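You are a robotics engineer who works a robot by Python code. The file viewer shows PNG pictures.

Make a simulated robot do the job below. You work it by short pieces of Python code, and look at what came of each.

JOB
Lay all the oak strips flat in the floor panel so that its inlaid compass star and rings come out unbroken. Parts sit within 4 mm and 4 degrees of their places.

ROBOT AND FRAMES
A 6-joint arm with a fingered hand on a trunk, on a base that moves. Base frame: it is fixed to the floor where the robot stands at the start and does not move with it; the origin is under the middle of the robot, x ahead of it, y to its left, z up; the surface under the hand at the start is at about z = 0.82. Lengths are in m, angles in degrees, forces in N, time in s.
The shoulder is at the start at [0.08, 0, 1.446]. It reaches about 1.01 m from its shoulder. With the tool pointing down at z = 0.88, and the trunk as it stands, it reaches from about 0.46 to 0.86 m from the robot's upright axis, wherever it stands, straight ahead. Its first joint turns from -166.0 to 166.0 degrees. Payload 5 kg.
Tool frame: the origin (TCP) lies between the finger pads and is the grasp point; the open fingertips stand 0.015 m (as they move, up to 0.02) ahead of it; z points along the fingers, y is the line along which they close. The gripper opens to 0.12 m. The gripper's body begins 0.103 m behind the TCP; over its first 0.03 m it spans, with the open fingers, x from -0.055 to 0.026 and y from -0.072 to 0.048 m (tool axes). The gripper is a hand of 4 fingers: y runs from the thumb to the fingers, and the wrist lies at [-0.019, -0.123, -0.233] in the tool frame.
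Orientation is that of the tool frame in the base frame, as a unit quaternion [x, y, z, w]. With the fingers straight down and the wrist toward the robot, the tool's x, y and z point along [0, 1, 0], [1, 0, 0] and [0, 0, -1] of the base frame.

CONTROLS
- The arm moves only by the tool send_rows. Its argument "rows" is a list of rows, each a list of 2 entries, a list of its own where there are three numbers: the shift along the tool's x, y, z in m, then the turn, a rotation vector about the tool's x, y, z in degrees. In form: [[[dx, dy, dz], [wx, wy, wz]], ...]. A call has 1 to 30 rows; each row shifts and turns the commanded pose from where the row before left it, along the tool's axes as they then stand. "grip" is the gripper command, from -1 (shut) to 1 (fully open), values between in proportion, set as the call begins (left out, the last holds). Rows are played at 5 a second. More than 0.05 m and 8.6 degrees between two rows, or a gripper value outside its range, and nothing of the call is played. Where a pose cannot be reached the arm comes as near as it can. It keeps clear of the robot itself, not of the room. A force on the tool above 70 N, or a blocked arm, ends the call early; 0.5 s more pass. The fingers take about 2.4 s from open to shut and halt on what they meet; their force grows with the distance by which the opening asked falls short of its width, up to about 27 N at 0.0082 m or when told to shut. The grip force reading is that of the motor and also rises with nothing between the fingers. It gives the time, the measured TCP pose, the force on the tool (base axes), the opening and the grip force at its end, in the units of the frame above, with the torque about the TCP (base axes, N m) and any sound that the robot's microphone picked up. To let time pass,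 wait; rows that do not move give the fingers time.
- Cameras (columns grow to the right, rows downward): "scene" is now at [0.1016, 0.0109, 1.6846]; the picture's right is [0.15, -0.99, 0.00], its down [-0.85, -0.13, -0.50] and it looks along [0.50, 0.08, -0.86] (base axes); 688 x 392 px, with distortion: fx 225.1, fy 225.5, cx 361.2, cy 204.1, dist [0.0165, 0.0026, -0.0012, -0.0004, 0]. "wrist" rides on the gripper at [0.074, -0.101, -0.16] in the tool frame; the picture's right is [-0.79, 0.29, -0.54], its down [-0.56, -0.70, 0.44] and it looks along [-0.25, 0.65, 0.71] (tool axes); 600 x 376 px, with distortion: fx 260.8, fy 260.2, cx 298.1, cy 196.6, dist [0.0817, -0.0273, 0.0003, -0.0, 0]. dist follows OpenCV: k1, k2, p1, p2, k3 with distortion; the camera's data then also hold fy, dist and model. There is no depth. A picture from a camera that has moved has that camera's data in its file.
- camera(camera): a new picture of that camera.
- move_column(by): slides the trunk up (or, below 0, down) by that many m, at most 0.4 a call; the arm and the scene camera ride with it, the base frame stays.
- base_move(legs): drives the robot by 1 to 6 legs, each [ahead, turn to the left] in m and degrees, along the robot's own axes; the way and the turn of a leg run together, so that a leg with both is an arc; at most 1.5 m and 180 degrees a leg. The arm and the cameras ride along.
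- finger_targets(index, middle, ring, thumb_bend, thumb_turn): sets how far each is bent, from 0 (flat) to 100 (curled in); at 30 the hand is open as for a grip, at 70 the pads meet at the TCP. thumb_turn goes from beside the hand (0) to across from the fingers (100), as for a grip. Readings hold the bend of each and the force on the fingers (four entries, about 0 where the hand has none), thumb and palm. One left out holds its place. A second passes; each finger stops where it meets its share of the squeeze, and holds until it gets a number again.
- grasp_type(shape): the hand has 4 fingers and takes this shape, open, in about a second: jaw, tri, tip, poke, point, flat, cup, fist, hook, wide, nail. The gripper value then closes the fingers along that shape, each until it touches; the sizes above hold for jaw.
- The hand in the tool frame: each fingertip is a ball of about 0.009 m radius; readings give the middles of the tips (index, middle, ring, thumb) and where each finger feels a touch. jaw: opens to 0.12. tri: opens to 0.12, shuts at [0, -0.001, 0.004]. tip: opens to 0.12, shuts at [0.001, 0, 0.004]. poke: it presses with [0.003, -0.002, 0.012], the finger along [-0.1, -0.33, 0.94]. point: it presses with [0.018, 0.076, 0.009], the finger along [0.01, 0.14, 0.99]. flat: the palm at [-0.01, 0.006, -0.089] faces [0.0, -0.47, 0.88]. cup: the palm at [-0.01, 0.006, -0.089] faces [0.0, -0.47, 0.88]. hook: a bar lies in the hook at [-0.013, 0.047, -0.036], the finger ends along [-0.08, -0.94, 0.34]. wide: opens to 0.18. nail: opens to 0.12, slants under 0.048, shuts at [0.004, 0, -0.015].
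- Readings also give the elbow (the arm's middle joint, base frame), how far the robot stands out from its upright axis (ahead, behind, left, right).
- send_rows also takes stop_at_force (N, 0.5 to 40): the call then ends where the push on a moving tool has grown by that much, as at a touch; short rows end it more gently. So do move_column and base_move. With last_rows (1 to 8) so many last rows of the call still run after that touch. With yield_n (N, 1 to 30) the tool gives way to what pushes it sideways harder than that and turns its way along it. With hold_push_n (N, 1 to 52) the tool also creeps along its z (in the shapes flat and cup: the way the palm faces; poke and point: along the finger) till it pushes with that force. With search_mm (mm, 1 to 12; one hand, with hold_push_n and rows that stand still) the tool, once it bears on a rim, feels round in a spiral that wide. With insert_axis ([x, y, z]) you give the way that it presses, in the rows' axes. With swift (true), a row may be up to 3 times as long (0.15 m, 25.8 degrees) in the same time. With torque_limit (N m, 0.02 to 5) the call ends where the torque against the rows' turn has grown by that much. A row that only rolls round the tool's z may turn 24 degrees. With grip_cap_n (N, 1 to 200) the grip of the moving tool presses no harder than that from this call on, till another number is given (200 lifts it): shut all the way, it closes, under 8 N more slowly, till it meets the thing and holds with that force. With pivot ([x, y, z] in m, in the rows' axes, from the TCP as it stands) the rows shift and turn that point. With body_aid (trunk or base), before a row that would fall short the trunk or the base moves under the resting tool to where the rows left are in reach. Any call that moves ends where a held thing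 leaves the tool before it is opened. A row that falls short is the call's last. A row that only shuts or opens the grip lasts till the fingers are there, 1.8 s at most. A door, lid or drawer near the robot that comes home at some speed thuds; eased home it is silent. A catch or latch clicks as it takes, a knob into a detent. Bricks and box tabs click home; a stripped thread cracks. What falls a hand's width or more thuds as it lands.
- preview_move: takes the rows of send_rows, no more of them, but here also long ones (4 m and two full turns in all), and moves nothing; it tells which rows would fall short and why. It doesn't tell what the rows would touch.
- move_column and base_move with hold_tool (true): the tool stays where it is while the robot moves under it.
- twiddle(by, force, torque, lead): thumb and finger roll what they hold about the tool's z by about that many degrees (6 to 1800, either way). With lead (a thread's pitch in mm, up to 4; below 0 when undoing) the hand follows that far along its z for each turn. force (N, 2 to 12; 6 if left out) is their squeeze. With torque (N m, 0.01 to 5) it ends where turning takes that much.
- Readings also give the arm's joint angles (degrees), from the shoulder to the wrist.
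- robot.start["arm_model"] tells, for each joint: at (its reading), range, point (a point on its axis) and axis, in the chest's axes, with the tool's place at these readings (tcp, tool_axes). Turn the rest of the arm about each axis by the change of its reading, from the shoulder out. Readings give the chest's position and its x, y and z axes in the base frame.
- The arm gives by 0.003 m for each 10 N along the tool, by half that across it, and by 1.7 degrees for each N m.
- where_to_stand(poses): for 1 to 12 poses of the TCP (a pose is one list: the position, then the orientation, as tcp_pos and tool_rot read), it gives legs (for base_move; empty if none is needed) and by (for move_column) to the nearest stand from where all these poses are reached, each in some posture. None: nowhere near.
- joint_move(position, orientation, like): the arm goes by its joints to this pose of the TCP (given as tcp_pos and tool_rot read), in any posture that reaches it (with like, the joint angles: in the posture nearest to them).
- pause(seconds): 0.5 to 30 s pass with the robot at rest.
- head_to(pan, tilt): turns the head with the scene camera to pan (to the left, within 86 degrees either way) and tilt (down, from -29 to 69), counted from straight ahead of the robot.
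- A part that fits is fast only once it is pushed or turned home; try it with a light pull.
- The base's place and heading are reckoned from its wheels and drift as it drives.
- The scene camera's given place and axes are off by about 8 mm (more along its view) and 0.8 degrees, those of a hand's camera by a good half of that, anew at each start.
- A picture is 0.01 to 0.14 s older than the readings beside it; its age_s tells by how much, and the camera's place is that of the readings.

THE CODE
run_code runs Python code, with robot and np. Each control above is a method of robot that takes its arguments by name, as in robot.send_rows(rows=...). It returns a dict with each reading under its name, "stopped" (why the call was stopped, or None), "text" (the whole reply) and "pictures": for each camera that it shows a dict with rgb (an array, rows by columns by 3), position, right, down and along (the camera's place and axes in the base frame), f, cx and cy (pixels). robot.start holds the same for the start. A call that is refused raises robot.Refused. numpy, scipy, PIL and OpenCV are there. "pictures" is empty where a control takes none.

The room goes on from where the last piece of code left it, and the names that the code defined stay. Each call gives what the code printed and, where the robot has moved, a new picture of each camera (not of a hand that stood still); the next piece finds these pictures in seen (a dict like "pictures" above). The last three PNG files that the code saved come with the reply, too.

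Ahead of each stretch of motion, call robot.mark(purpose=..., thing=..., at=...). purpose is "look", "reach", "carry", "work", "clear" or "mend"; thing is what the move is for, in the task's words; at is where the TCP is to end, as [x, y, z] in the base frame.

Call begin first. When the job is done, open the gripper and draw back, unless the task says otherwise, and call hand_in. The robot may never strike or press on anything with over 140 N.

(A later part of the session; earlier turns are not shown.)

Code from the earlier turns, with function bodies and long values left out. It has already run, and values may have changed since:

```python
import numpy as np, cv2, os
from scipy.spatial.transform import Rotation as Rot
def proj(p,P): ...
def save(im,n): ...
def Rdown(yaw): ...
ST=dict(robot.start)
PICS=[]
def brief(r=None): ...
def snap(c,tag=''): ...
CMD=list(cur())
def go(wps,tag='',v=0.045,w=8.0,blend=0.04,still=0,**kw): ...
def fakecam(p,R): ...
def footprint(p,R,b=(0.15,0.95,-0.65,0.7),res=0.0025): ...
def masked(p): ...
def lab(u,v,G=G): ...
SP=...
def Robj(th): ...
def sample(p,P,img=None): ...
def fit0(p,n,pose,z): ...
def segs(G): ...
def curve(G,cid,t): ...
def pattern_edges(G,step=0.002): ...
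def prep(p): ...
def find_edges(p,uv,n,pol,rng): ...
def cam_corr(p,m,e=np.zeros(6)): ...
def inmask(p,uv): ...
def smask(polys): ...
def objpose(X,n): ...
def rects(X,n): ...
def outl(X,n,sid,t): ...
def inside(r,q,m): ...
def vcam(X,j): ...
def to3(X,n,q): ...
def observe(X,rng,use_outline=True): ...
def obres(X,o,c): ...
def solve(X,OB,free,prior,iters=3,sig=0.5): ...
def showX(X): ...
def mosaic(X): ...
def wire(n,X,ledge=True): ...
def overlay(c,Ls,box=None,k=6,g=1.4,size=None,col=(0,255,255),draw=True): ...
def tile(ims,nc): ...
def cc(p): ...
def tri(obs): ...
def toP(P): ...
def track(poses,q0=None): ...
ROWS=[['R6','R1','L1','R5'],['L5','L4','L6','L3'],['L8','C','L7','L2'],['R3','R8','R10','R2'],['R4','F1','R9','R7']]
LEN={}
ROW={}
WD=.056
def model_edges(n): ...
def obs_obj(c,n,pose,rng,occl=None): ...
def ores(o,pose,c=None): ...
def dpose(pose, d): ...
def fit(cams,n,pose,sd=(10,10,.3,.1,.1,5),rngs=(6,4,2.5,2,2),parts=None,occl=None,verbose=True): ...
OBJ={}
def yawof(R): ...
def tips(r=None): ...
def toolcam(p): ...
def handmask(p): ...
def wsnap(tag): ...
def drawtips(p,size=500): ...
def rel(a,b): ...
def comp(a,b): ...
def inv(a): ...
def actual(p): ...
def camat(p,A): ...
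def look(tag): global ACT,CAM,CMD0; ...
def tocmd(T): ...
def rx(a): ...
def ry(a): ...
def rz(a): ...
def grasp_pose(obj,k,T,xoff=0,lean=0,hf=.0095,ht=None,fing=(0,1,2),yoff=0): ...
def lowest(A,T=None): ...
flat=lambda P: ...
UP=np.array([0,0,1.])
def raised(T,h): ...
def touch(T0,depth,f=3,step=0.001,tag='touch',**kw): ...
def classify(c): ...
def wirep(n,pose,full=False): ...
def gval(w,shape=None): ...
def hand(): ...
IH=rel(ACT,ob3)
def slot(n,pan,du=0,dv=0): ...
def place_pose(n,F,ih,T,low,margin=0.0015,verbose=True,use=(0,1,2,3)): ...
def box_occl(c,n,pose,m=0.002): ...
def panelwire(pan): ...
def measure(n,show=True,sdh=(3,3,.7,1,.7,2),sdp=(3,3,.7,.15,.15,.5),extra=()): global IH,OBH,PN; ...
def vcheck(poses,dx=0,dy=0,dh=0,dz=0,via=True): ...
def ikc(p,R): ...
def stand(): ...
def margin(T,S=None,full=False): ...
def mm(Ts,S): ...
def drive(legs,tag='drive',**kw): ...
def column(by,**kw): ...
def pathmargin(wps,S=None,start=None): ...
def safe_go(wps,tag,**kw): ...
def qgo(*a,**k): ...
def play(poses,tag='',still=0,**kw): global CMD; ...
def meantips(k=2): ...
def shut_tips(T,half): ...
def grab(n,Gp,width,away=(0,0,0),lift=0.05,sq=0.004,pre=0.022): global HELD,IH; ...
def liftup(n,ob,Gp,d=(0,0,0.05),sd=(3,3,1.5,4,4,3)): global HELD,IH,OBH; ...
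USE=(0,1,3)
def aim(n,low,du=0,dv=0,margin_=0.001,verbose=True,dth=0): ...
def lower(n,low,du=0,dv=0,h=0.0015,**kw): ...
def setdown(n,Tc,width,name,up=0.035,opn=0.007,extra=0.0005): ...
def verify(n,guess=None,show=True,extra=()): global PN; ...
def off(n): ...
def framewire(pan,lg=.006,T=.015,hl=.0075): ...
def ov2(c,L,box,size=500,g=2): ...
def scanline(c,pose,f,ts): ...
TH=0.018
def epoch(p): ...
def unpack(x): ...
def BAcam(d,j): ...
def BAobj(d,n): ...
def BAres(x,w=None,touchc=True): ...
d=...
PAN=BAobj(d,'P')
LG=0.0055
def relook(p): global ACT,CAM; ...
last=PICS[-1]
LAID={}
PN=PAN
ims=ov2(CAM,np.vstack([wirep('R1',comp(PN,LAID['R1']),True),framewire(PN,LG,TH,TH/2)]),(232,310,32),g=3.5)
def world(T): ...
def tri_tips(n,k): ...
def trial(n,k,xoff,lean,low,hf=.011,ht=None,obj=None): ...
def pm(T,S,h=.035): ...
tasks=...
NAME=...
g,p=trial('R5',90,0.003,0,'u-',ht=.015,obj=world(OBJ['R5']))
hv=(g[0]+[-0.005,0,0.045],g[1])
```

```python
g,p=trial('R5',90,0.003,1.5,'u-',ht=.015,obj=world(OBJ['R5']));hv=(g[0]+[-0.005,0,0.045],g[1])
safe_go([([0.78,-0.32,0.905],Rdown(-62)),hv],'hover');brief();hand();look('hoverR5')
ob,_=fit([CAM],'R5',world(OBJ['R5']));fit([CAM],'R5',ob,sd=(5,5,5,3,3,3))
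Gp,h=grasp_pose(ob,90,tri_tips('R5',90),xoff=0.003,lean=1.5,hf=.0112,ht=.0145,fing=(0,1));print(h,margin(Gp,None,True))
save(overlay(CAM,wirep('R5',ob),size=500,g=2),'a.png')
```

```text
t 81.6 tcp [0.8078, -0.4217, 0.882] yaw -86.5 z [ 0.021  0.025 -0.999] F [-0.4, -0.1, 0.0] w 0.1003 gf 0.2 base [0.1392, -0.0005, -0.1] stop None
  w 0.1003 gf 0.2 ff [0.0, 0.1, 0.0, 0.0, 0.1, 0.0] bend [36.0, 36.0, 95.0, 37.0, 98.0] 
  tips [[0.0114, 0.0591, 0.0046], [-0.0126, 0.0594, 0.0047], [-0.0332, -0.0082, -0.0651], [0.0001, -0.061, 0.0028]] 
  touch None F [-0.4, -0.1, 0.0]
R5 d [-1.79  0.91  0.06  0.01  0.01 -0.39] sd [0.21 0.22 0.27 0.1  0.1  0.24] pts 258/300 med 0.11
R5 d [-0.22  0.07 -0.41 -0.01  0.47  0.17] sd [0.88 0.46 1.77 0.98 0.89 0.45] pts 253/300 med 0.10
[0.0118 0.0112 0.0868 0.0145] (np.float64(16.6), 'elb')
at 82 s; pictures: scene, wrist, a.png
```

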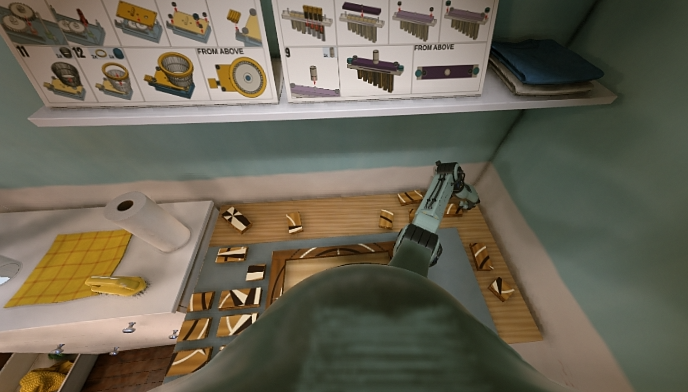

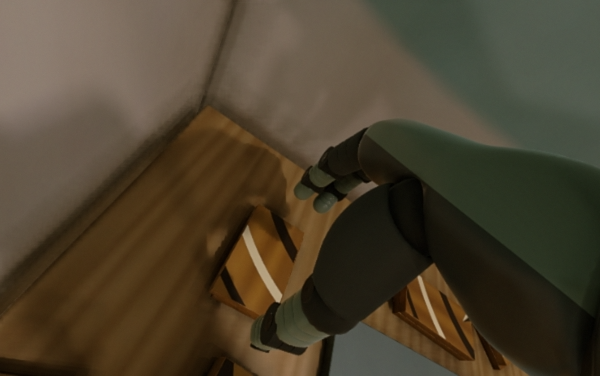

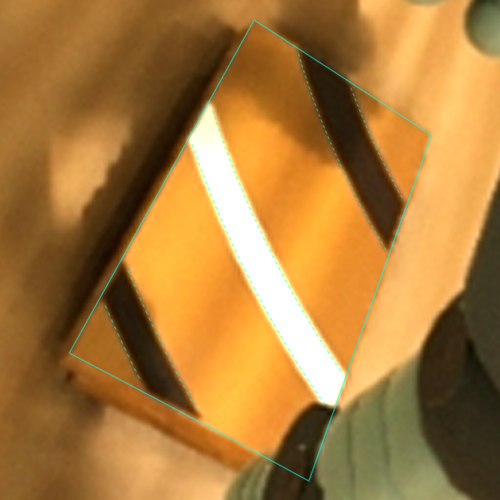

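```python
robot.mark(purpose='reach',thing=NAME['R5'],at=list(Gp[0]))
if grab('R5',Gp,LEN['R5']):
    robot.mark(purpose='carry',thing=NAME['R5'],at=[0.346,-0.092,0.87])
    liftup('R5',ob,Gp,(-0.02,0.01,0.055))
    Tp=place_pose('R5',slot('R5',PAN),IH,meantips(),'u-',margin=0.001,use=USE)
    def after(legs,S=None):
        S=np.array(stand() if S is None else S,float)
        for a,t in legs:
            h=np.radians(S[2]+t/2);k=np.sinc(np.radians(t)/2/np.pi);S[0]+=a*k*np.cos(h);S[1]+=a*k*np.sin(h);S[2]+=t
        return S
    def ride(T,S0,S1):
        R=rz(S1[2]-S0[2]);return np.array([S1[0],S1[1],S1[3]])+R@(T[0]-[S0[0],S0[1],S0[3]]),R@T[1]
    legs=[[-0.06,-52],[-0.215,0]];S1=after(legs);print(S1);S2=S1.copy();S2[3]=1.558
    print([margin(T,S2,True) for T in(Tp,raised(Tp,.022),raised(Tp,.04))])
    mid=(np.array([0.62,0.20,0.90]),Rdown(85));print(pathmargin([([0.72,-0.15,0.90],Rdown(-15)),mid]))
    m2=ride(mid,stand(),S2);print(m2[0],yawof(m2[1]))
    print(pathmargin([([0.38,-0.09,0.93],Rdown(70)@rx(4)),raised(Tp,.035),raised(Tp,.022)],S2,start=m2))
    for n,(g,p) in tasks.items(): print(n,margin(g,S2,True),margin(raised(g,.04),S2,True),margin(p,S2,True))
```

```text
> close mean force: [-0.1, -0.12, 0.35]
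  w 0.0855 gf 7.1 ff [4.2, 4.9, 0.0, 0.0, 8.6, 0.0] bend [40.0, 41.0, 99.0, 43.0, 99.0] 
  tips [[0.0107, 0.0541, 0.0047], [-0.0121, 0.0527, 0.0036], [-0.0329, -0.0077, -0.0718], [-0.0003, -0.0504, 0.0042]] 
  touch [[0.0114, 0.0466, 0.0045], [-0.0125, 0.0464, 0.0058], None, [0.0004, -0.0433, 0.0032]] F [0.5, -0.7, -0.1]
  w 0.085 gf 2.7 ff [0.6, 0.9, 0.0, 0.1, 1.8, 0.1] bend [40.0, 40.0, 98.0, 43.0, 99.0] 
  tips [[0.0107, 0.0541, 0.0047], [-0.0121, 0.0544, 0.005], [-0.0329, -0.0077, -0.0718], [0.0004, -0.0516, 0.0029]] 
  touch [[0.0107, 0.0456, 0.0054], [-0.0118, 0.0459, 0.0043], None, [-0.0001, -0.0421, 0.0029]] F [-0.4, -0.2, -0.8]
R5 d [-1.4   0.45  0.08 -1.48  0.31  0.07] sd [0.82 0.41 1.14 0.95 0.95 0.66] pts 160/171 med 0.13
tilt 8.2, strip edge 0.2 mm over the floor tips in strip frame [[-52.7, -8.0, -6.3], [-52.1, 14.8, -5.9], [52.4, 2.5, -2.8]]
[ -0.0491   0.1945 -52.2063   1.4386]
[(np.float64(9.5), 'pitch'), (np.float64(5.8), 'pitch'), (np.float64(2.9), 'pitch')]
((np.float64(16.2), 'pitch'), 22, 23)
[ 0.4081 -0.0642  1.0194] 33.00000000000001
((np.float64(4.3), 'pitch'), 8, 10)
L1 (np.float64(9.8), 'body') (np.float64(10.4), 'body') (np.float64(9.0), 'body')
L5 (np.float64(5.8), 'body') (np.float64(6.3), 'body') (np.float64(11.7), 'body')
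L4 (np.float64(13.7), 'body') (np.float64(13.9), 'body') (np.float64(10.8), 'body')
L6 (np.float64(-10.382088164475828), 'far') (np.float64(-5.659858675443115), 'far') (np.float64(16.9), 'body')
L3 (np.float64(6.3), 'body') (np.float64(6.8), 'body') (np.float64(29.5), 'body')
L8 (np.float64(-4.611449235388982), 'far') (np.float64(15.6), 'body') (np.float64(16.7), 'body')
L7 (np.float64(17.6), 'body') (np.float64(17.3), 'body') (np.float64(27.9), 'body')
L2 (np.float64(18.0), 'body') (np.float64(18.3), 'body') (np.float64(37.0), 'body')
at 87 s; pictures: scene, wrist, a.png
```

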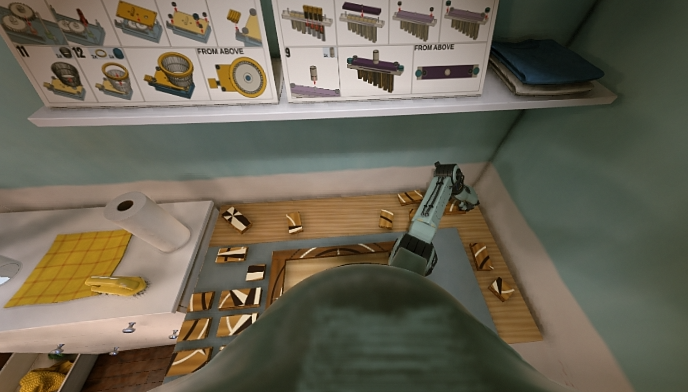

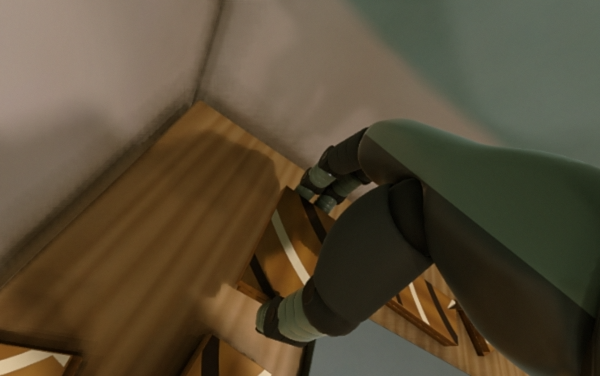

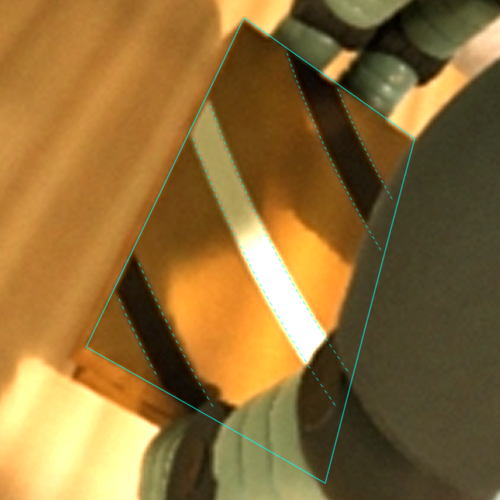

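```python
robot.mark(purpose='carry',thing=NAME['R5'],at=list(Tp[0]))
safe_go([([0.72,-0.15,0.895],Rdown(-15)),(np.array([0.62,0.20,0.895]),Rdown(85))],'carry',grip=gval(LEN['R5']-0.008));hand()
if ST['grasp_force']>4:
    drive([[-0.06,-50],[-0.22,0]]);hand()
    if not ST['stopped']: column(0.117)
    brief()
    look('backR5');Sx=snap('scene','backR5')
    fit([CAM],'R5',comp(ACT,IH),sd=(3,3,1.5,4,4,3))
```

```text
w 0.0857 gf 16.3 ff [5.4, 5.8, 0.0, 0.0, 11.4, 0.0] bend [40.0, 41.0, 100.0, 43.0, 99.0] 
  tips [[0.0109, 0.0541, 0.0056], [-0.012, 0.0526, 0.0058], [-0.0327, -0.0048, -0.0774], [0.0008, -0.0504, 0.0044]] 
  touch [[0.0115, 0.0469, 0.0052], [-0.0118, 0.0462, 0.0046], None, [-0.0002, -0.0439, 0.0044]] F [-0.6, 0.6, -0.9]
base [-0.0645, 0.19, -48.6] stand [ -0.0608   0.1901 -48.6039   1.4406] None
  w 0.0844 gf 11.8 ff [5.0, 5.5, 0.0, 0.0, 10.6, 0.0] bend [40.0, 41.0, 100.0, 44.0, 99.0] 
  tips [[0.0109, 0.0541, 0.0056], [-0.0116, 0.0531, 0.0046], [-0.0327, -0.0048, -0.0774], [-0.0007, -0.0506, 0.0031]] 
  touch [[0.0117, 0.0459, 0.0048], [-0.0108, 0.0459, 0.0058], None, [-0.0002, -0.0429, 0.0039]] F [-0.6, 0.1, 0.2]
stand [ -0.0629   0.1903 -48.5839   1.5565] None
t 98.3 tcp [0.4087, -0.0378, 1.0112] yaw 36.4 z [-0.001  0.003 -1.   ] F [0.2, 0.0, -0.7] w 0.0844 gf 12.1 base [-0.0644, 0.1899, -48.6] stop None
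R5 d [-0.13 -0.69 -0.17 -0.08  0.17  0.49] sd [0.83 0.51 1.15 1.17 1.08 0.84] pts 150/173 med 0.18
at 98 s; pictures: scene, wrist
```

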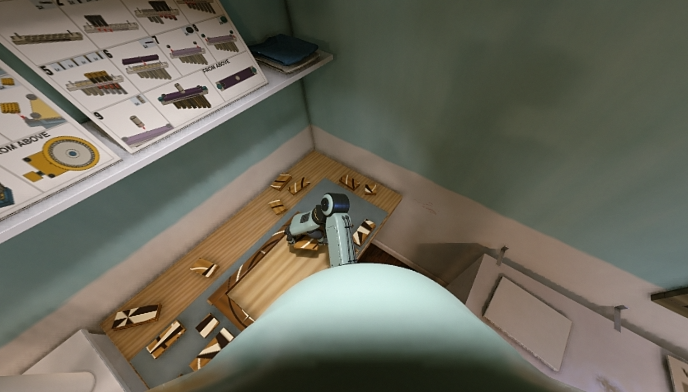

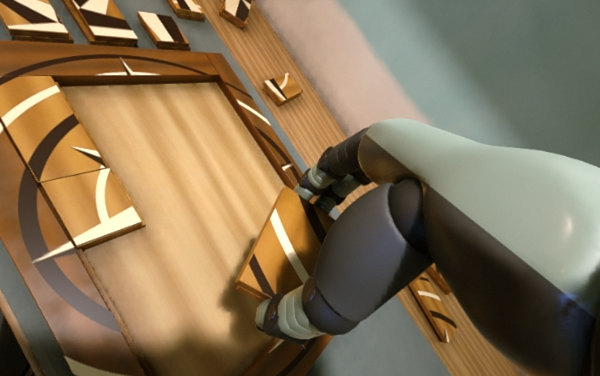

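```python
def register(extra=(),wide=True,held=None):
    global PN
    parts={'P':(np.zeros(3),np.eye(3))};parts.update(LAID);parts.update({m:rel(PAN,OBJ[m]) for m in extra})
    oc=box_occl(CAM,held,comp(ACT,IH)) if held else None
    p0=world(PAN)
    if wide: p0,_=fit([CAM],'panel',p0,sd=(15,15,.5,.1,.1,2),rngs=(12,9,6,4),parts=parts,occl=oc)
    PN,info=fit([CAM],'panel',p0,sd=(5,5,.7,.15,.15,1),parts=parts,occl=oc)
    print('panel now at',PN[0],round(yawof(PN[1]),2))
register(held='R5')
for n in('R6','R1'): verify(n,show=False)
def hover_for(n,low,h=0.022):
    T=place_pose(n,slot(n,world(PAN)),IH,meantips(),low,margin=0.001,use=USE);return raised(T,h),T
hv,Tp=hover_for('R5','u-',0.02)
safe_go([([0.375,-0.08,0.925],Rdown(68)@rx(4)),raised(hv,.010),hv],'carry');brief();look('overR5')
PN=world(PAN)
def measure(n,show=True,sdh=(3,3,.7,1,.7,2),sdp=(4,4,.7,.15,.15,.5),extra=()):
    global IH,PN,OBH
    OBH,_=fit([CAM],n,comp(ACT,IH),sd=sdh);IH=rel(ACT,OBH)
    parts={'P':(np.zeros(3),np.eye(3))};parts.update({m:v for m,v in LAID.items() if m!=n});parts.update({m:rel(PAN,OBJ[m]) for m in extra})
    PN,info=fit([CAM],'panel',world(PAN),sd=sdp,parts=parts,occl=box_occl(CAM,n,OBH))
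    e=rel(slot(n,PN),OBH);print('strip vs slot',np.round(e[0]*1e3,2),np.round(np.degrees(Rot.from_matrix(e[1]).as_rotvec()),2))
    if show:
        L=np.vstack([wirep(n,OBH),panelwire(PN)]+[wirep(m,comp(PN,LAID[m])) for m in LAID if m!=n])
        L=L[(np.abs(proj(CAM,L))<2000).all((1,2))]
        g=min(2.5,150/np.percentile(CAM['rgb'][180:,150:330].mean(-1),80))
        save(overlay(CAM,L,box=(255,255,125),size=640,g=g),'a.png')
measure('R5')
```

```text
panel d [-10.75   0.01  -0.09  -0.01   0.07   1.57] sd [0.08 0.04 0.12 0.04 0.04 0.04] pts 2070/2657 med 0.15
panel d [-0.02 -0.   -0.01  0.01  0.    0.02] sd [0.09 0.04 0.12 0.04 0.04 0.04] pts 2178/2656 med 0.15
panel now at [0.4379 0.0811 0.858 ] 7.39
panel d [-0.01 -0.   -0.01  0.01  0.    0.02] sd [0.09 0.04 0.13 0.05 0.04 0.04] pts 1835/2290 med 0.17
R6 d [ 0.49  0.93  1.06  0.2  -0.32 -0.36] sd [1.02 0.32 1.3  0.57 0.34 0.18] pts 360/396 med 0.12
R6 offset from its place: u -0.38 v 1.22 mm, -0.41 deg med 0.14
panel d [ 0.03 -0.01 -0.02  0.    0.01  0.02] sd [0.09 0.04 0.13 0.04 0.04 0.04] pts 1992/2463 med 0.16
R1 d [ 0.18  1.48  1.89  0.58 -1.22 -1.11] sd [0.77 0.34 1.87 1.45 0.96 0.27] pts 204/224 med 0.10
R1 offset from its place: u -0.59 v 1.82 mm, -1.12 deg med 0.17
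tilt 7.7, strip edge 0.7 mm over the floor tips in strip frame [[-52.6, -8.2, -7.2], [-51.6, 14.3, -6.2], [52.0, 3.3, -2.3]]
t 100.6 tcp [0.3466, -0.0862, 0.8867] yaw 97.5 z [ 0.024 -0.158 -0.987] F [0.3, 0.6, -0.4] w 0.0845 gf 12.5 base [-0.0644, 0.1899, -48.6] stop None
R5 d [-0.19 -0.74 -0.24  0.23 -0.19  0.1 ] sd [0.43 0.36 0.59 0.68 0.5  0.48] pts 151/173 med 0.11
panel d [ 0.48 -0.74  0.47  0.    0.06 -0.01] sd [0.08 0.06 0.11 0.04 0.03 0.04] pts 1979/2604 med 0.20
strip vs slot [-2.78  0.15 27.93] [ 0.37 -8.18  0.18]
at 101 s; pictures: scene, wrist, a.png
```

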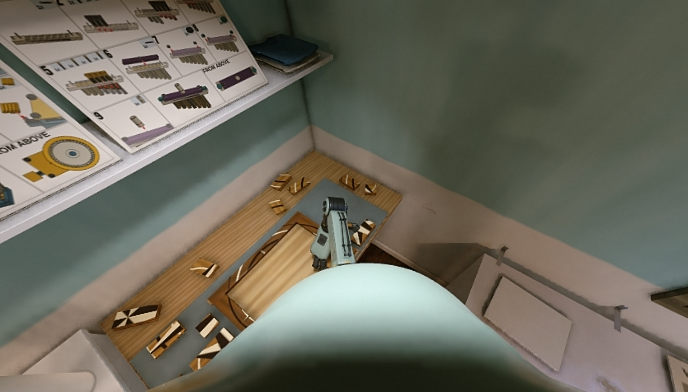

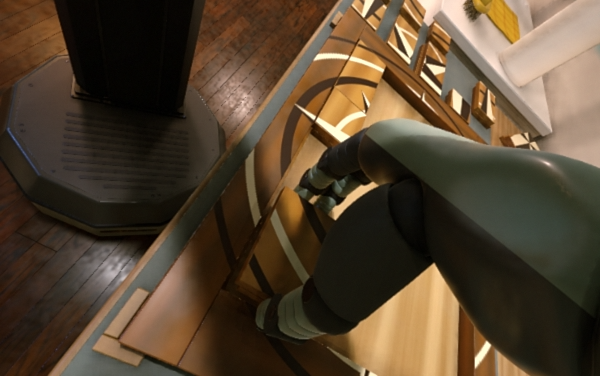

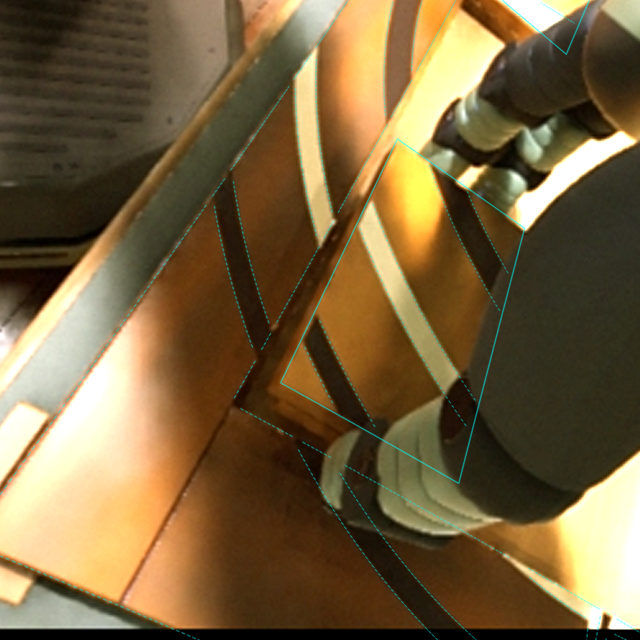

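```python
def lower(n,low,du=0,dv=0,h=0.0015,**kw):
    Tc=aim(n,low,du,dv)
    go([raised(Tc,0.010)],'lower',v=0.012,blend=0.002)
    r=play([raised(Tc,0.006),raised(Tc,0.003),raised(Tc,h)],'lower2',stop_at_force=4);brief();look('near'+n);measure(n,**kw)
    return aim(n,low,du,dv)
Tc=lower('R5','u-',0.1,0.1)
err=(Tc[0]-CMD[0])@PN[1]*1e3;print(err)
if not ST['stopped'] and np.abs(err[:2]).max()<1.5:
    setdown('R5',Tc,LEN['R5'],NAME['R5']);verify('R5')
```

```text
tilt 7.9, strip edge 0.2 mm over the floor tips in strip frame [[-52.5, -7.4, -6.8], [-51.4, 15.1, -5.9], [52.2, 3.9, -2.3]]
  to go (u,v,w) [ -0.02  -0.05 -21.81] [-0.35  0.28 -0.21]
t 102.0 tcp [0.3453, -0.0856, 0.8649] yaw 97.3 z [ 0.016 -0.151 -0.988] F [-1.2, -0.1, -0.5] w 0.0845 gf 12.2 base [-0.0644, 0.1899, -48.6] stop None
R5 d [ 0.03  0.2  -0.14  0.32 -0.12 -0.19] sd [0.42 0.31 0.59 0.63 0.48 0.43] pts 171/175 med 0.10
panel d [ 0.26 -0.72  0.27  0.01  0.08 -0.09] sd [0.11 0.06 0.16 0.04 0.04 0.04] pts 1973/2502 med 0.20
strip vs slot [-2.58  0.2   7.56] [ 0.39 -7.85 -0.05]
tilt 7.9, strip edge 0.2 mm over the floor tips in strip frame [[-52.5, -7.8, -6.5], [-51.5, 14.7, -5.7], [52.1, 3.9, -2.3]]
  to go (u,v,w) [-0.22 -0.1  -1.45] [-0.39 -0.05  0.02]
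[-0.2161 -0.1095 -1.4736]
  > set stopped in row 2: the force on the tool changed by as much as was asked; the commanded pose now lies on the row's line, as far along as the tool got
t 103.1 tcp [0.3453, -0.0867, 0.8655] yaw 97.4 z [ 0.008 -0.161 -0.987] F [0.2, -0.5, 0.2] w 0.0845 gf 12.5 base [-0.0644, 0.1899, -48.6] stop stopped in row 2: the force on the tool changed by as much as was asked; the commanded pose now lies on the row's line, as far along as the tool got
  > open mean force: [0.03, -0.39, 0.83]
  w 0.0938 [0.1, 1.8, 0.0, 0.1, 0.0, 0.0]
panel d [ 0.33  1.17  0.18 -0.06 -0.08  0.03] sd [0.09 0.07 0.1  0.04 0.03 0.04] pts 1995/2602 med 0.20
R5 d [-0.11  0.82 -1.05 -0.07  1.   -0.5 ] sd [0.55 0.46 1.55 0.98 1.09 0.43] pts 249/287 med 0.09
R5 offset from its place: u 0.27 v 0.56 mm, -0.79 deg med 0.10
at 105 s; pictures: scene, wrist, a.png
```

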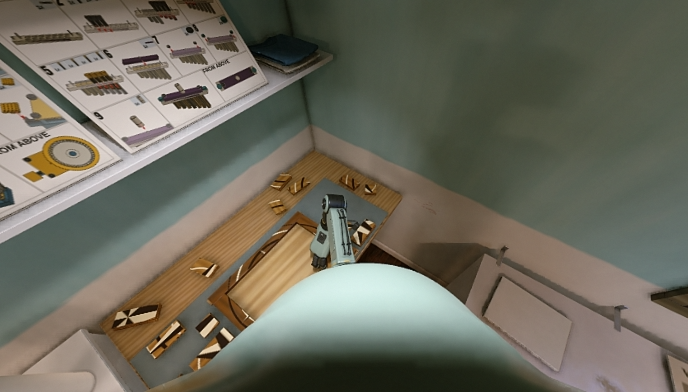

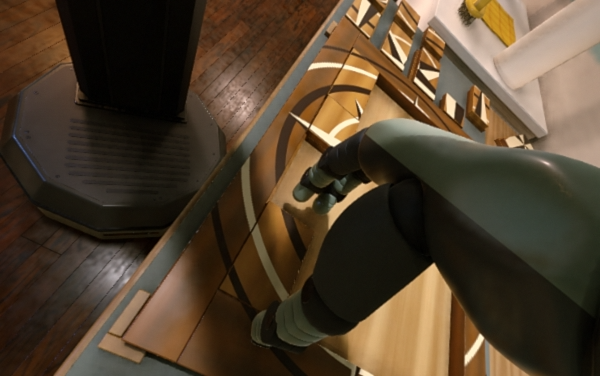

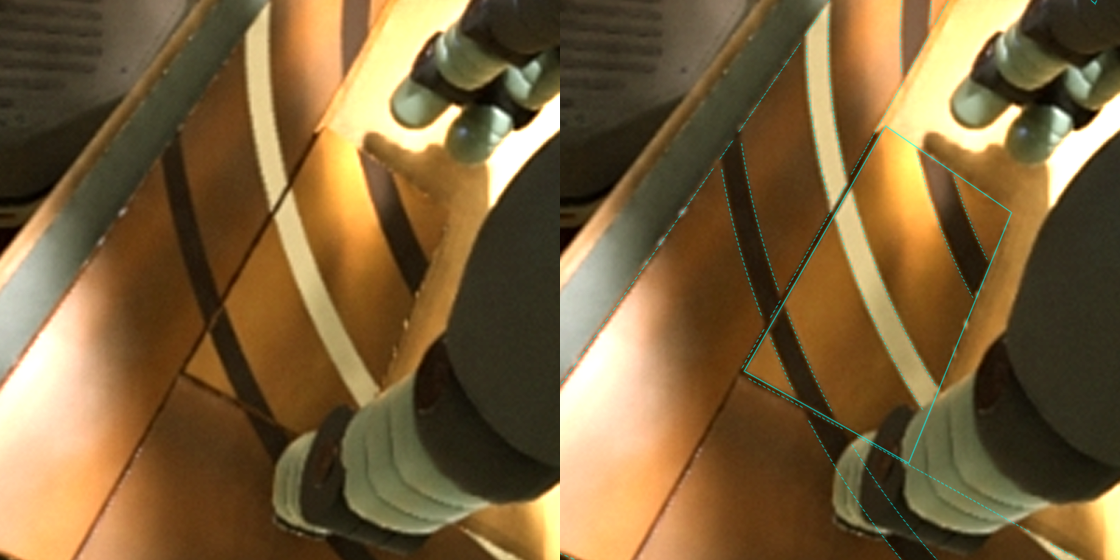

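```python
def route(T1,zt=0.905,start=None,S=None,need=3):
    T0=start or CMD;S=stand() if S is None else S;sh=np.array([S[0],S[1]])+0.08*np.array([np.cos(np.radians(S[2])),np.sin(np.radians(S[2]))])
    y0,y1=yawof(T0[1]),yawof(T1[1])
    a0,a1=[np.degrees(np.arctan2(*(T[0][:2]-sh)[::-1])) for T in(T0,T1)]
    y0=a0+(y0-a0+180)%360-180;y1=a1+(y1-a1+180)%360-180
    E0,E1=[Rot.from_matrix(Rdown(y).T@T[1]).as_rotvec() for y,T in((y0,T0),(y1,T1))]
    best=None
    for bump in(0,.02,-.02,.04,-.04,.06,.09,-.07,.12):
      for ex in(1,1.5,.7):
        wps=[]
        for t in np.linspace(0,1,9)[1:-1]:
            xy=T0[0][:2]*(1-t)+T1[0][:2]*t;u=(xy-sh)/np.linalg.norm(xy-sh);xy=xy+u*bump*np.sin(np.pi*t)
            z=T0[0][2]*(1-t)+T1[0][2]*t;z=z+max(0,zt-z)*min(1,np.sin(np.pi*t)*1.6);tr=t**ex
            wps.append((np.r_[xy,z],Rdown(y0+(y1-y0)*tr)@Rot.from_rotvec(E0*(1-t)+E1*t).as_matrix()))
        wps.append(T1);m=min(margin(T,S) for T in wps[:-1])
        if m>=need: return wps
        if best is None or m>best[0]: best=(m,wps)
    print('route margin',best[0]);return best[1]
def WID(n,k): return LEN[n] if k%180 else (WD+LG if ROW[n]<4 else WD)
def gpose(n,ob,k,xoff=0,lean=0,hf=.0112,ht=.0145,dy=0):
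    T=tri_tips(n,k);half=WID(n,k)/2+.008;T[:2,1]=half;T[3,1]=-half
    return grasp_pose(ob,k,T,xoff=xoff,lean=lean,hf=hf,ht=ht,fing=(0,1),yoff=dy+({0:LG/2,180:-LG/2}.get(k,0) if ROW[n]<4 else 0))[0]
def approach(n,k,opn=0.006,hh=0.04,show=True,**kw):
    global ob,Gp
    g=gpose(n,world(OBJ[n]),k,**kw);robot.mark(purpose='reach',thing=NAME[n],at=list(g[0]))
    safe_go(route(raised(g,hh)),'hover',grip=gval(WID(n,k)+opn));brief();look('hover'+n)
    ob,info=fit([CAM],n,world(OBJ[n]));Gp=gpose(n,ob,k,**kw)
    print('margin',margin(Gp,None,True),'tips vs strip',np.round((lowest(Gp)-ob[0])@ob[1]*1e3,1)[[0,1,3]].tolist())
    if show: save(overlay(CAM,wirep(n,ob),size=500,g=min(2.5,150/np.percentile(CAM['rgb'][180:,150:330].mean(-1),80))),'a.png')
approach('L1',0,opn=0.005,dy=-0.0007)
o3,_=fit([CAM],'L3',world(OBJ['L3']));print('L3 vs L1',rel(ob,o3)[0])
```

```text
t 109.2 tcp [0.2355, 0.5142, 0.8903] yaw 7.2 z [-0.027 -0.    -1.   ] F [0.2, -0.9, -0.5] w 0.0657 gf 0.0 base [-0.0644, 0.1899, -48.6] stop None
L1 d [ 0.13 -1.81 -0.05 -0.    0.    0.12] sd [0.14 0.17 0.29 0.1  0.1  0.21] pts 176/252 med 0.11
margin (np.float64(10.2), 'body') tips vs strip [[-10.9, 44.0, -6.9], [13.1, 44.4, -5.3], [-0.4, -40.4, -1.7]]
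L3 d [-0.26 -2.43 -0.01  0.   -0.    0.06] sd [0.21 0.42 0.29 0.1  0.1  0.47] pts 146/209 med 0.08
L3 vs L1 [-0.016   0.0841  0.    ]
at 109 s; pictures: scene, wrist, a.png
```

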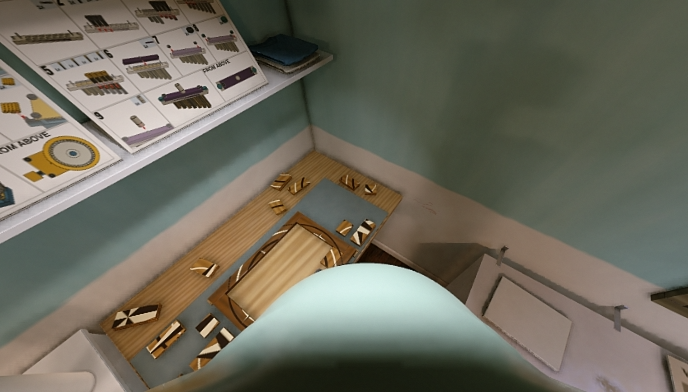

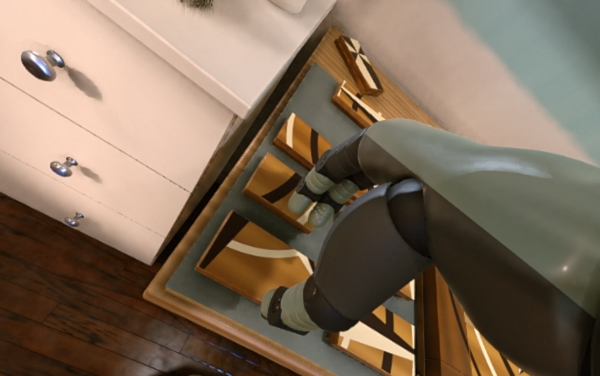

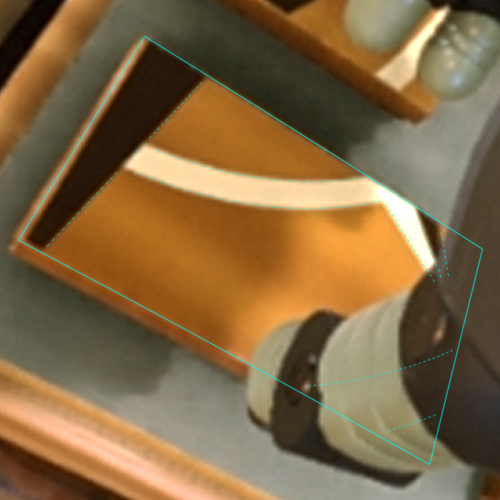

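```python
def pick(n,k,d=(0,0,0.05),sq=0.0075,pre=0.024):
    robot.mark(purpose='reach',thing=NAME[n],at=list(Gp[0]))
    if not grab(n,Gp,WID(n,k),sq=sq,pre=pre): print('NOT GRASPED');return False
    robot.mark(purpose='carry',thing=NAME[n],at=list(slot(n,world(PAN))[0]))
    liftup(n,ob,Gp,d);return ST['grasp_force']>3
pick('L1',0)
```

```text
> down2 stopped in row 3: the force on the tool changed by as much as was asked; the commanded pose now lies on the row's line, as far along as the tool got
t 111.4 tcp [0.231, 0.5144, 0.8556] yaw 7.4 z [-0.028  0.001 -1.   ] F [0.0, 0.2, 0.9] w 0.0665 gf 0.1 base [-0.0644, 0.1899, -48.6] stop stopped in row 3: the force on the tool changed by as much as was asked; the commanded pose now lies on the row's line, as far along as the tool got
  w 0.0665 gf 0.1 ff [0.0, 0.3, 0.0, 0.1, 0.0, 0.0] bend [48.0, 47.0, 95.0, 48.0, 100.0] 
  tips [[0.0109, 0.042, 0.0052], [-0.0113, 0.0429, 0.0052], [-0.0326, -0.0075, -0.0658], [0.0004, -0.0435, 0.0027]] 
  touch [None, [-0.0096, 0.0575, 0.0023], None, None] F [0.0, 0.2, 0.9]
NOT GRASPED
at 111 s; pictures: scene, wrist
```

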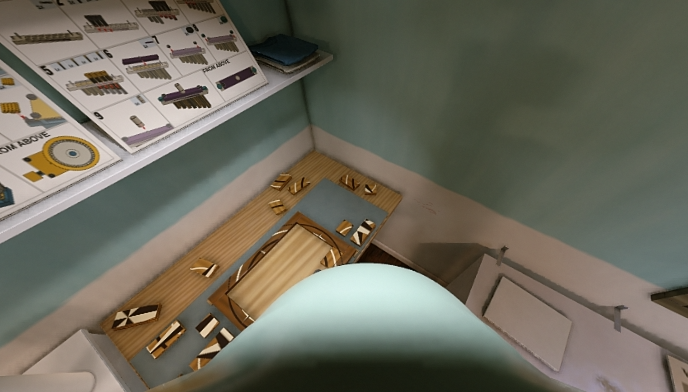

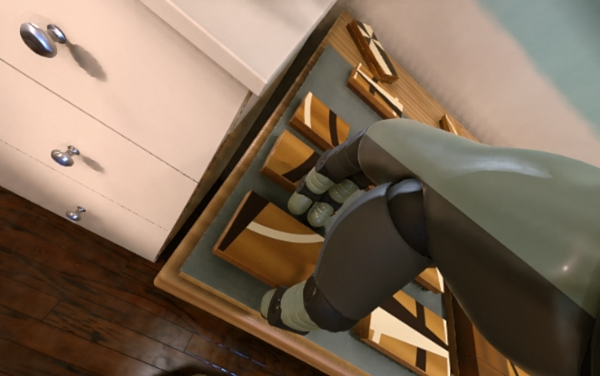

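```python
def shifted(T,d): return (T[0]+np.asarray(d),T[1])
look('stopL1');ob,_=fit([CAM],'L1',ob);Gp=gpose('L1',ob,0,ht=.0135,dy=-0.0005);Gc=tocmd(Gp);vv_=ob[1][:,1]
print((Gc[0]-CMD[0])@ob[1]*1e3)
robot.mark(purpose='reach',thing=NAME['L1'],at=list(Gp[0]))
c0=(CMD[0].copy(),Gc[1])
r=play([shifted(c0,vv_*.003+UP*.0005),shifted(c0,vv_*.006+UP*.0005),shifted(c0,vv_*.006+UP*.0005),raised(Gc,.007),raised(Gc,.004),raised(Gc,.0015),Gc],'down2',stop_at_force=5);brief();hand()
if not r['stopped']:
    play([],'close',still=2,grip=gval(WID('L1',0)-0.0075));hand()
    look('closedL1');fit([CAM],'L3',o3);fit([CAM],'L1',ob)
```

```text
L1 d [ 0.16  0.55  0.01  0.    0.   -0.12] sd [0.14 0.2  0.29 0.1  0.1  0.2 ] pts 153/218 med 0.09
[ 0.5943  0.2518 -7.4979]
  > down2 stopped in row 7: the force on the tool changed by as much as was asked; the commanded pose now lies on the row's line, as far along as the tool got
t 113.6 tcp [0.2317, 0.5135, 0.8512] yaw 7.9 z [-0.008 -0.003 -1.   ] F [-1.0, 0.0, 1.9] w 0.0666 gf 0.2 base [-0.0644, 0.1899, -48.6] stop stopped in row 7: the force on the tool changed by as much as was asked; the commanded pose now lies on the row's line, as far along as the tool got
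  w 0.0666 gf 0.2 ff [0.1, 1.5, 0.0, 0.0, 0.1, 0.0] bend [48.0, 48.0, 95.0, 48.0, 100.0] 
  tips [[0.0109, 0.042, 0.0052], [-0.0109, 0.0424, 0.0041], [-0.0326, -0.0075, -0.0658], [0.0004, -0.0435, 0.0027]] 
  touch [None, [-0.0112, 0.063, -0.0001], None, None] F [-1.0, 0.0, 1.9]
at 114 s; pictures: scene, wrist
```

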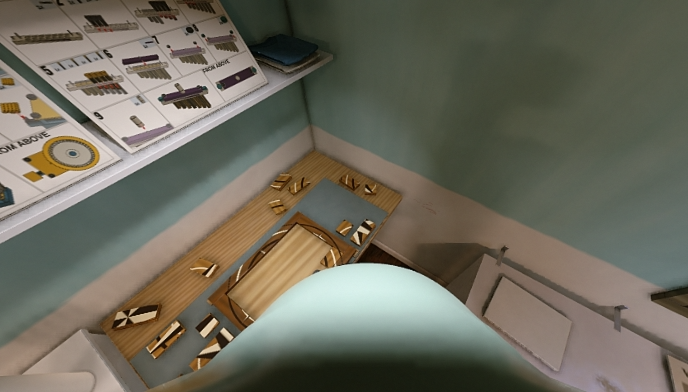

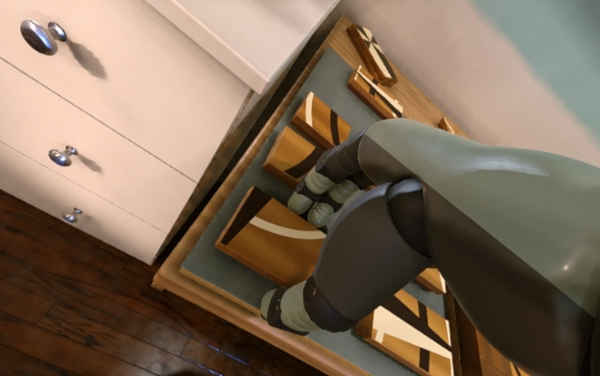

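```python
look('stopL1b');ob,_=fit([CAM],'L1',ob);o3b,_=fit([CAM],'L3',(o3[0]+vv_*.006,o3[1]));print('L3 vs L1',rel(ob,o3b)[0])
Gp=gpose('L1',ob,0,hf=.0116,ht=.0135,dy=-0.0005);Gc=tocmd(Gp);print((Gc[0]-CMD[0])@ob[1]*1e3)
c0=(CMD[0].copy(),Gc[1])
r=play([shifted(c0,vv_*.003+UP*.0005),shifted(c0,vv_*.0065+UP*.0005),shifted(c0,vv_*.0065+UP*.0005),raised(Gc,.003),raised(Gc,.001),Gc],'down2',stop_at_force=5);brief();hand()
if not r['stopped']:
    play([],'close',still=2,grip=gval(WID('L1',0)-0.0075));hand()
    look('closedL1');o3b,_=fit([CAM],'L3',(o3b[0]+vv_*.006,o3b[1]));fit([CAM],'L1',ob)
    if ST['grasp_force']>3:
        robot.mark(purpose='carry',thing=NAME['L1'],at=list(slot('L1',world(PAN))[0]));liftup('L1',ob,Gp)
```

```text
L1 d [-0.17  1.68 -0.01  0.    0.   -0.04] sd [0.14 0.21 0.29 0.1  0.1  0.21] pts 139/202 med 0.10
L3 d [-1.44  0.22  0.    0.   -0.    3.17] sd [0.27 0.76 0.3  0.1  0.1  0.65] pts 86/169 med 0.06
L3 vs L1 [-0.0176  0.0881  0.0001]
[-0.302   1.9569 -2.8556]
t 115.1 tcp [0.2332, 0.5156, 0.8491] yaw 7.3 z [-0.012  0.005 -1.   ] F [0.1, -0.6, 0.9] w 0.0666 gf 0.1 base [-0.0644, 0.1899, -48.6] stop None
  w 0.0666 gf 0.1 ff [0.0, 0.8, 0.0, 0.1, 0.1, 0.0] bend [48.0, 48.0, 95.0, 48.0, 100.0] 
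  tips [[0.0109, 0.042, 0.0052], [-0.0109, 0.0424, 0.0041], [-0.0326, -0.0075, -0.0658], [0.0004, -0.0435, 0.0027]] 
  touch [None, [-0.0101, 0.0651, -0.0027], None, None] F [0.1, -0.6, 0.9]
  > close mean force: [-0.28, 0.14, 0.71]
  w 0.0546 gf 6.4 ff [5.9, 4.8, 0.0, 0.0, 11.0, 0.0] bend [51.0, 51.0, 99.0, 52.0, 100.0] 
  tips [[0.0109, 0.0375, 0.005], [-0.0108, 0.0364, 0.0041], [-0.033, -0.0072, -0.0725], [-0.0001, -0.0386, 0.0034]] 
  touch [[0.0111, 0.0313, 0.0079], [-0.0119, 0.0311, 0.0077], None, [0.0005, -0.0308, 0.0033]] F [0.4, 0.1, 2.3]
L3 d [ 0.28  0.03 -0.02  0.   -0.    3.29] sd [0.26 0.71 0.3  0.1  0.1  0.59] pts 102/173 med 0.12
L1 d [-0.08  1.46 -0.01 -0.   -0.    0.02] sd [0.14 0.21 0.3  0.1  0.1  0.21] pts 131/184 med 0.10
  w 0.0527 gf 1.3 ff [1.4, 0.9, 0.1, 0.0, 2.0, 0.1] bend [52.0, 52.0, 100.0, 53.0, 100.0] 
  tips [[0.0113, 0.0345, 0.0046], [-0.0114, 0.0356, 0.0054], [-0.0326, -0.0067, -0.0739], [-0.0007, -0.0369, 0.0037]] 
  touch [[0.0117, 0.0282, 0.0042], [-0.011, 0.0292, 0.0049], None, [-0.0002, -0.0295, 0.005]] F [-0.6, -0.4, -1.2]
L1 d [ 0.12  1.09 -0.89 -6.1  -0.49  0.75] sd [0.29 0.72 1.36 0.92 0.94 0.33] pts 131/181 med 0.12
at 117 s; pictures: scene, wrist, a.png
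```

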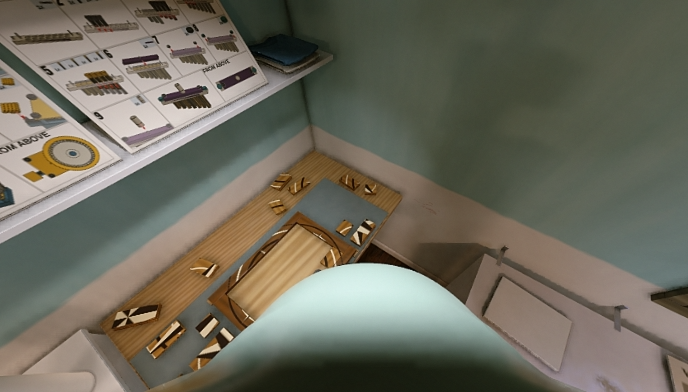

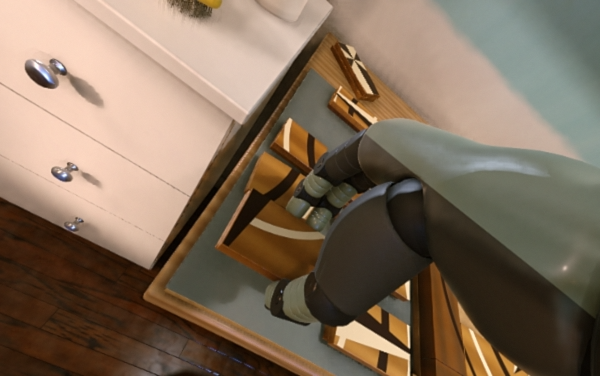

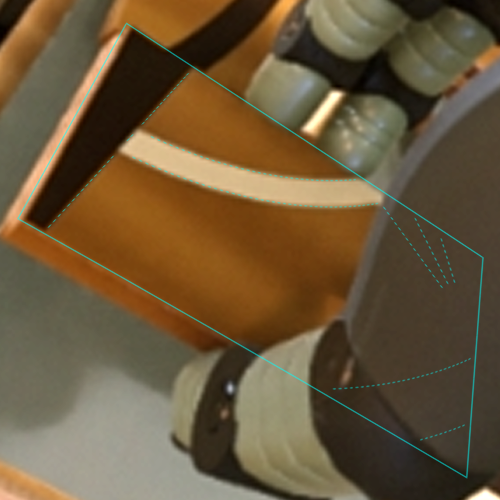

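```python
def tipsin(T=None): 
    T=tips() if T is None else T;return np.round((T-IH[0])@IH[1]*1e3,1)
OBH,_=fit([CAM],'L1',OBH,sd=(3,3,3,6,4,3));IH=rel(ACT,OBH)
print(tipsin()[[0,1,3]],tipsin(np.array([t for t in ST['touch'] if t])))
pc=[p for p in PICS if p['tag']=='closedL1'][0];Ac=actual(pc);oc,_=fit([camat(pc,Ac)],'L1',ob,sd=(3,3,2,4,4,2));ihc=rel(Ac,oc)
print(np.round((tips(pc['st'])-ihc[0])@ihc[1]*1e3,1)[[0,1,3]],np.round((np.array([t for t in pc['st']['touch'] if t])-ihc[0])@ihc[1]*1e3,1))
save(np.hstack([overlay(CAM,wirep('L1',OBH,True),box=(280,235,70),size=700,g=2,draw=d) for d in(0,1)]),'a.png')
```

```text
L1 d [ 0.29  1.13 -1.69  0.28  0.4   0.03] sd [0.39 1.31 2.02 1.12 1.03 0.37] pts 135/183 med 0.09
[[-11.2  35.    0.5]
 [ 11.5  35.9  -0.3]
 [ -0.2 -36.3  -5.3]] [[-11.7  28.7   0.3]
 [ 11.   29.5  -0.4]
 [ -0.6 -28.8  -5.9]]
L1 d [-0.07  1.49 -0.01 -0.32 -0.06  0.02] sd [0.32 0.86 1.66 1.16 1.12 0.33] pts 127/184 med 0.10
[[-11.1  39.5  -5. ]
 [ 10.6  38.3  -4.3]
 [ -0.3 -36.6  -3.3]] [[-11.3  33.3  -7.9]
 [ 11.7  33.   -7.8]
 [ -0.9 -28.8  -3.2]]
at 117 s; pictures: a.png
```

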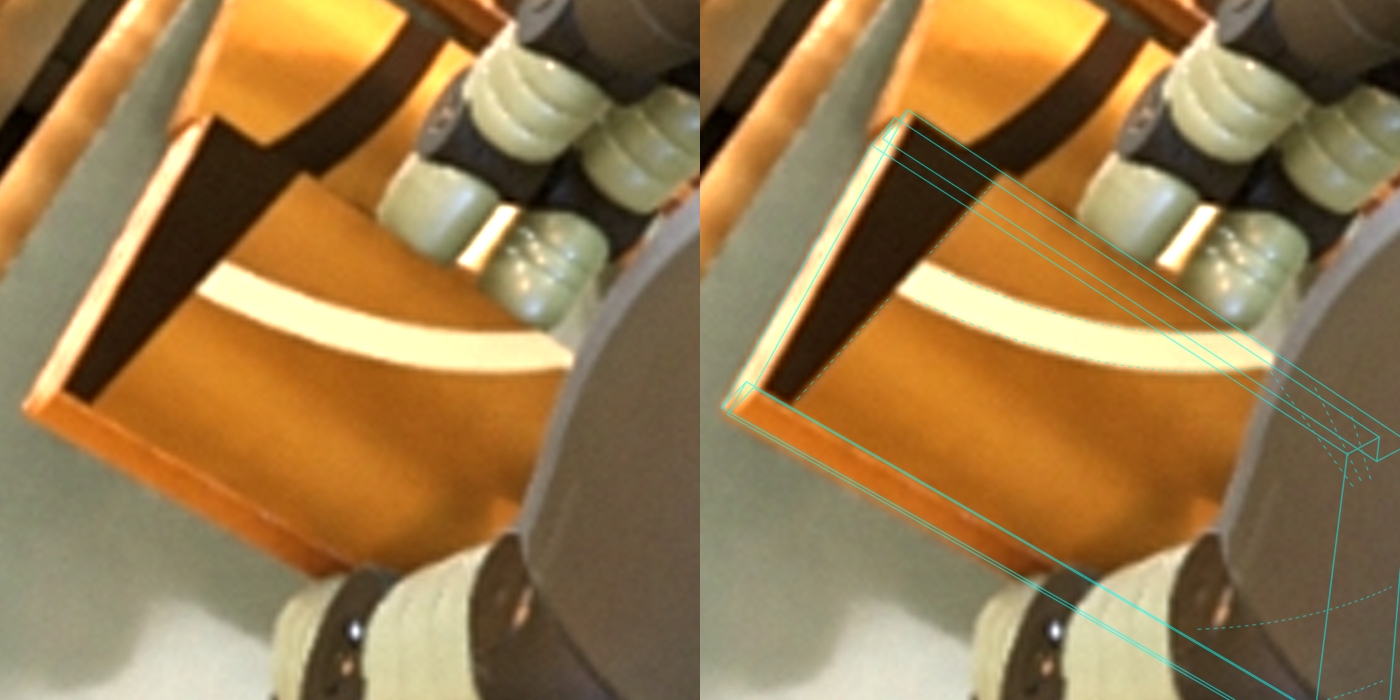

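```python
play([],'tighten',still=2,grip=gval(WID('L1',0)-0.0110));hand();look('tightL1')
OBH,_=fit([CAM],'L1',comp(ACT,IH),sd=(3,3,3,6,4,3));IH=rel(ACT,OBH)
print(tipsin()[[0,1,3]],tipsin(np.array([t for t in ST['touch'] if t])) if ST.get('touch') else None)
```

```text
> tighten mean force: [-0.07, -0.03, -0.56]
  w 0.0523 gf 6.8 ff [4.0, 3.6, 0.0, 0.1, 6.8, 0.1] bend [53.0, 53.0, 100.0, 52.0, 100.0] 
  tips [[0.0113, 0.0345, 0.0046], [-0.0122, 0.0348, 0.0034], [-0.0325, -0.0066, -0.0767], [-0.0001, -0.0368, 0.0033]] 
  touch [[0.011, 0.0282, 0.0045], [-0.0109, 0.0296, 0.0062], None, [-0.0002, -0.0286, 0.0036]] F [-0.3, 0.1, -0.4]
L1 d [ 0.23  0.95 -1.04  0.31  0.32 -0.29] sd [0.4  1.27 1.98 1.08 1.03 0.37] pts 141/188 med 0.08
[[-11.7  34.    1.3]
 [ 11.8  34.    2.6]
 [ -0.8 -37.2  -3.6]] [[-11.4  27.7   0.8]
 [ 10.5  29.1  -0.7]
 [ -0.6 -29.   -3.2]]
at 119 s; pictures: scene, wrist
```

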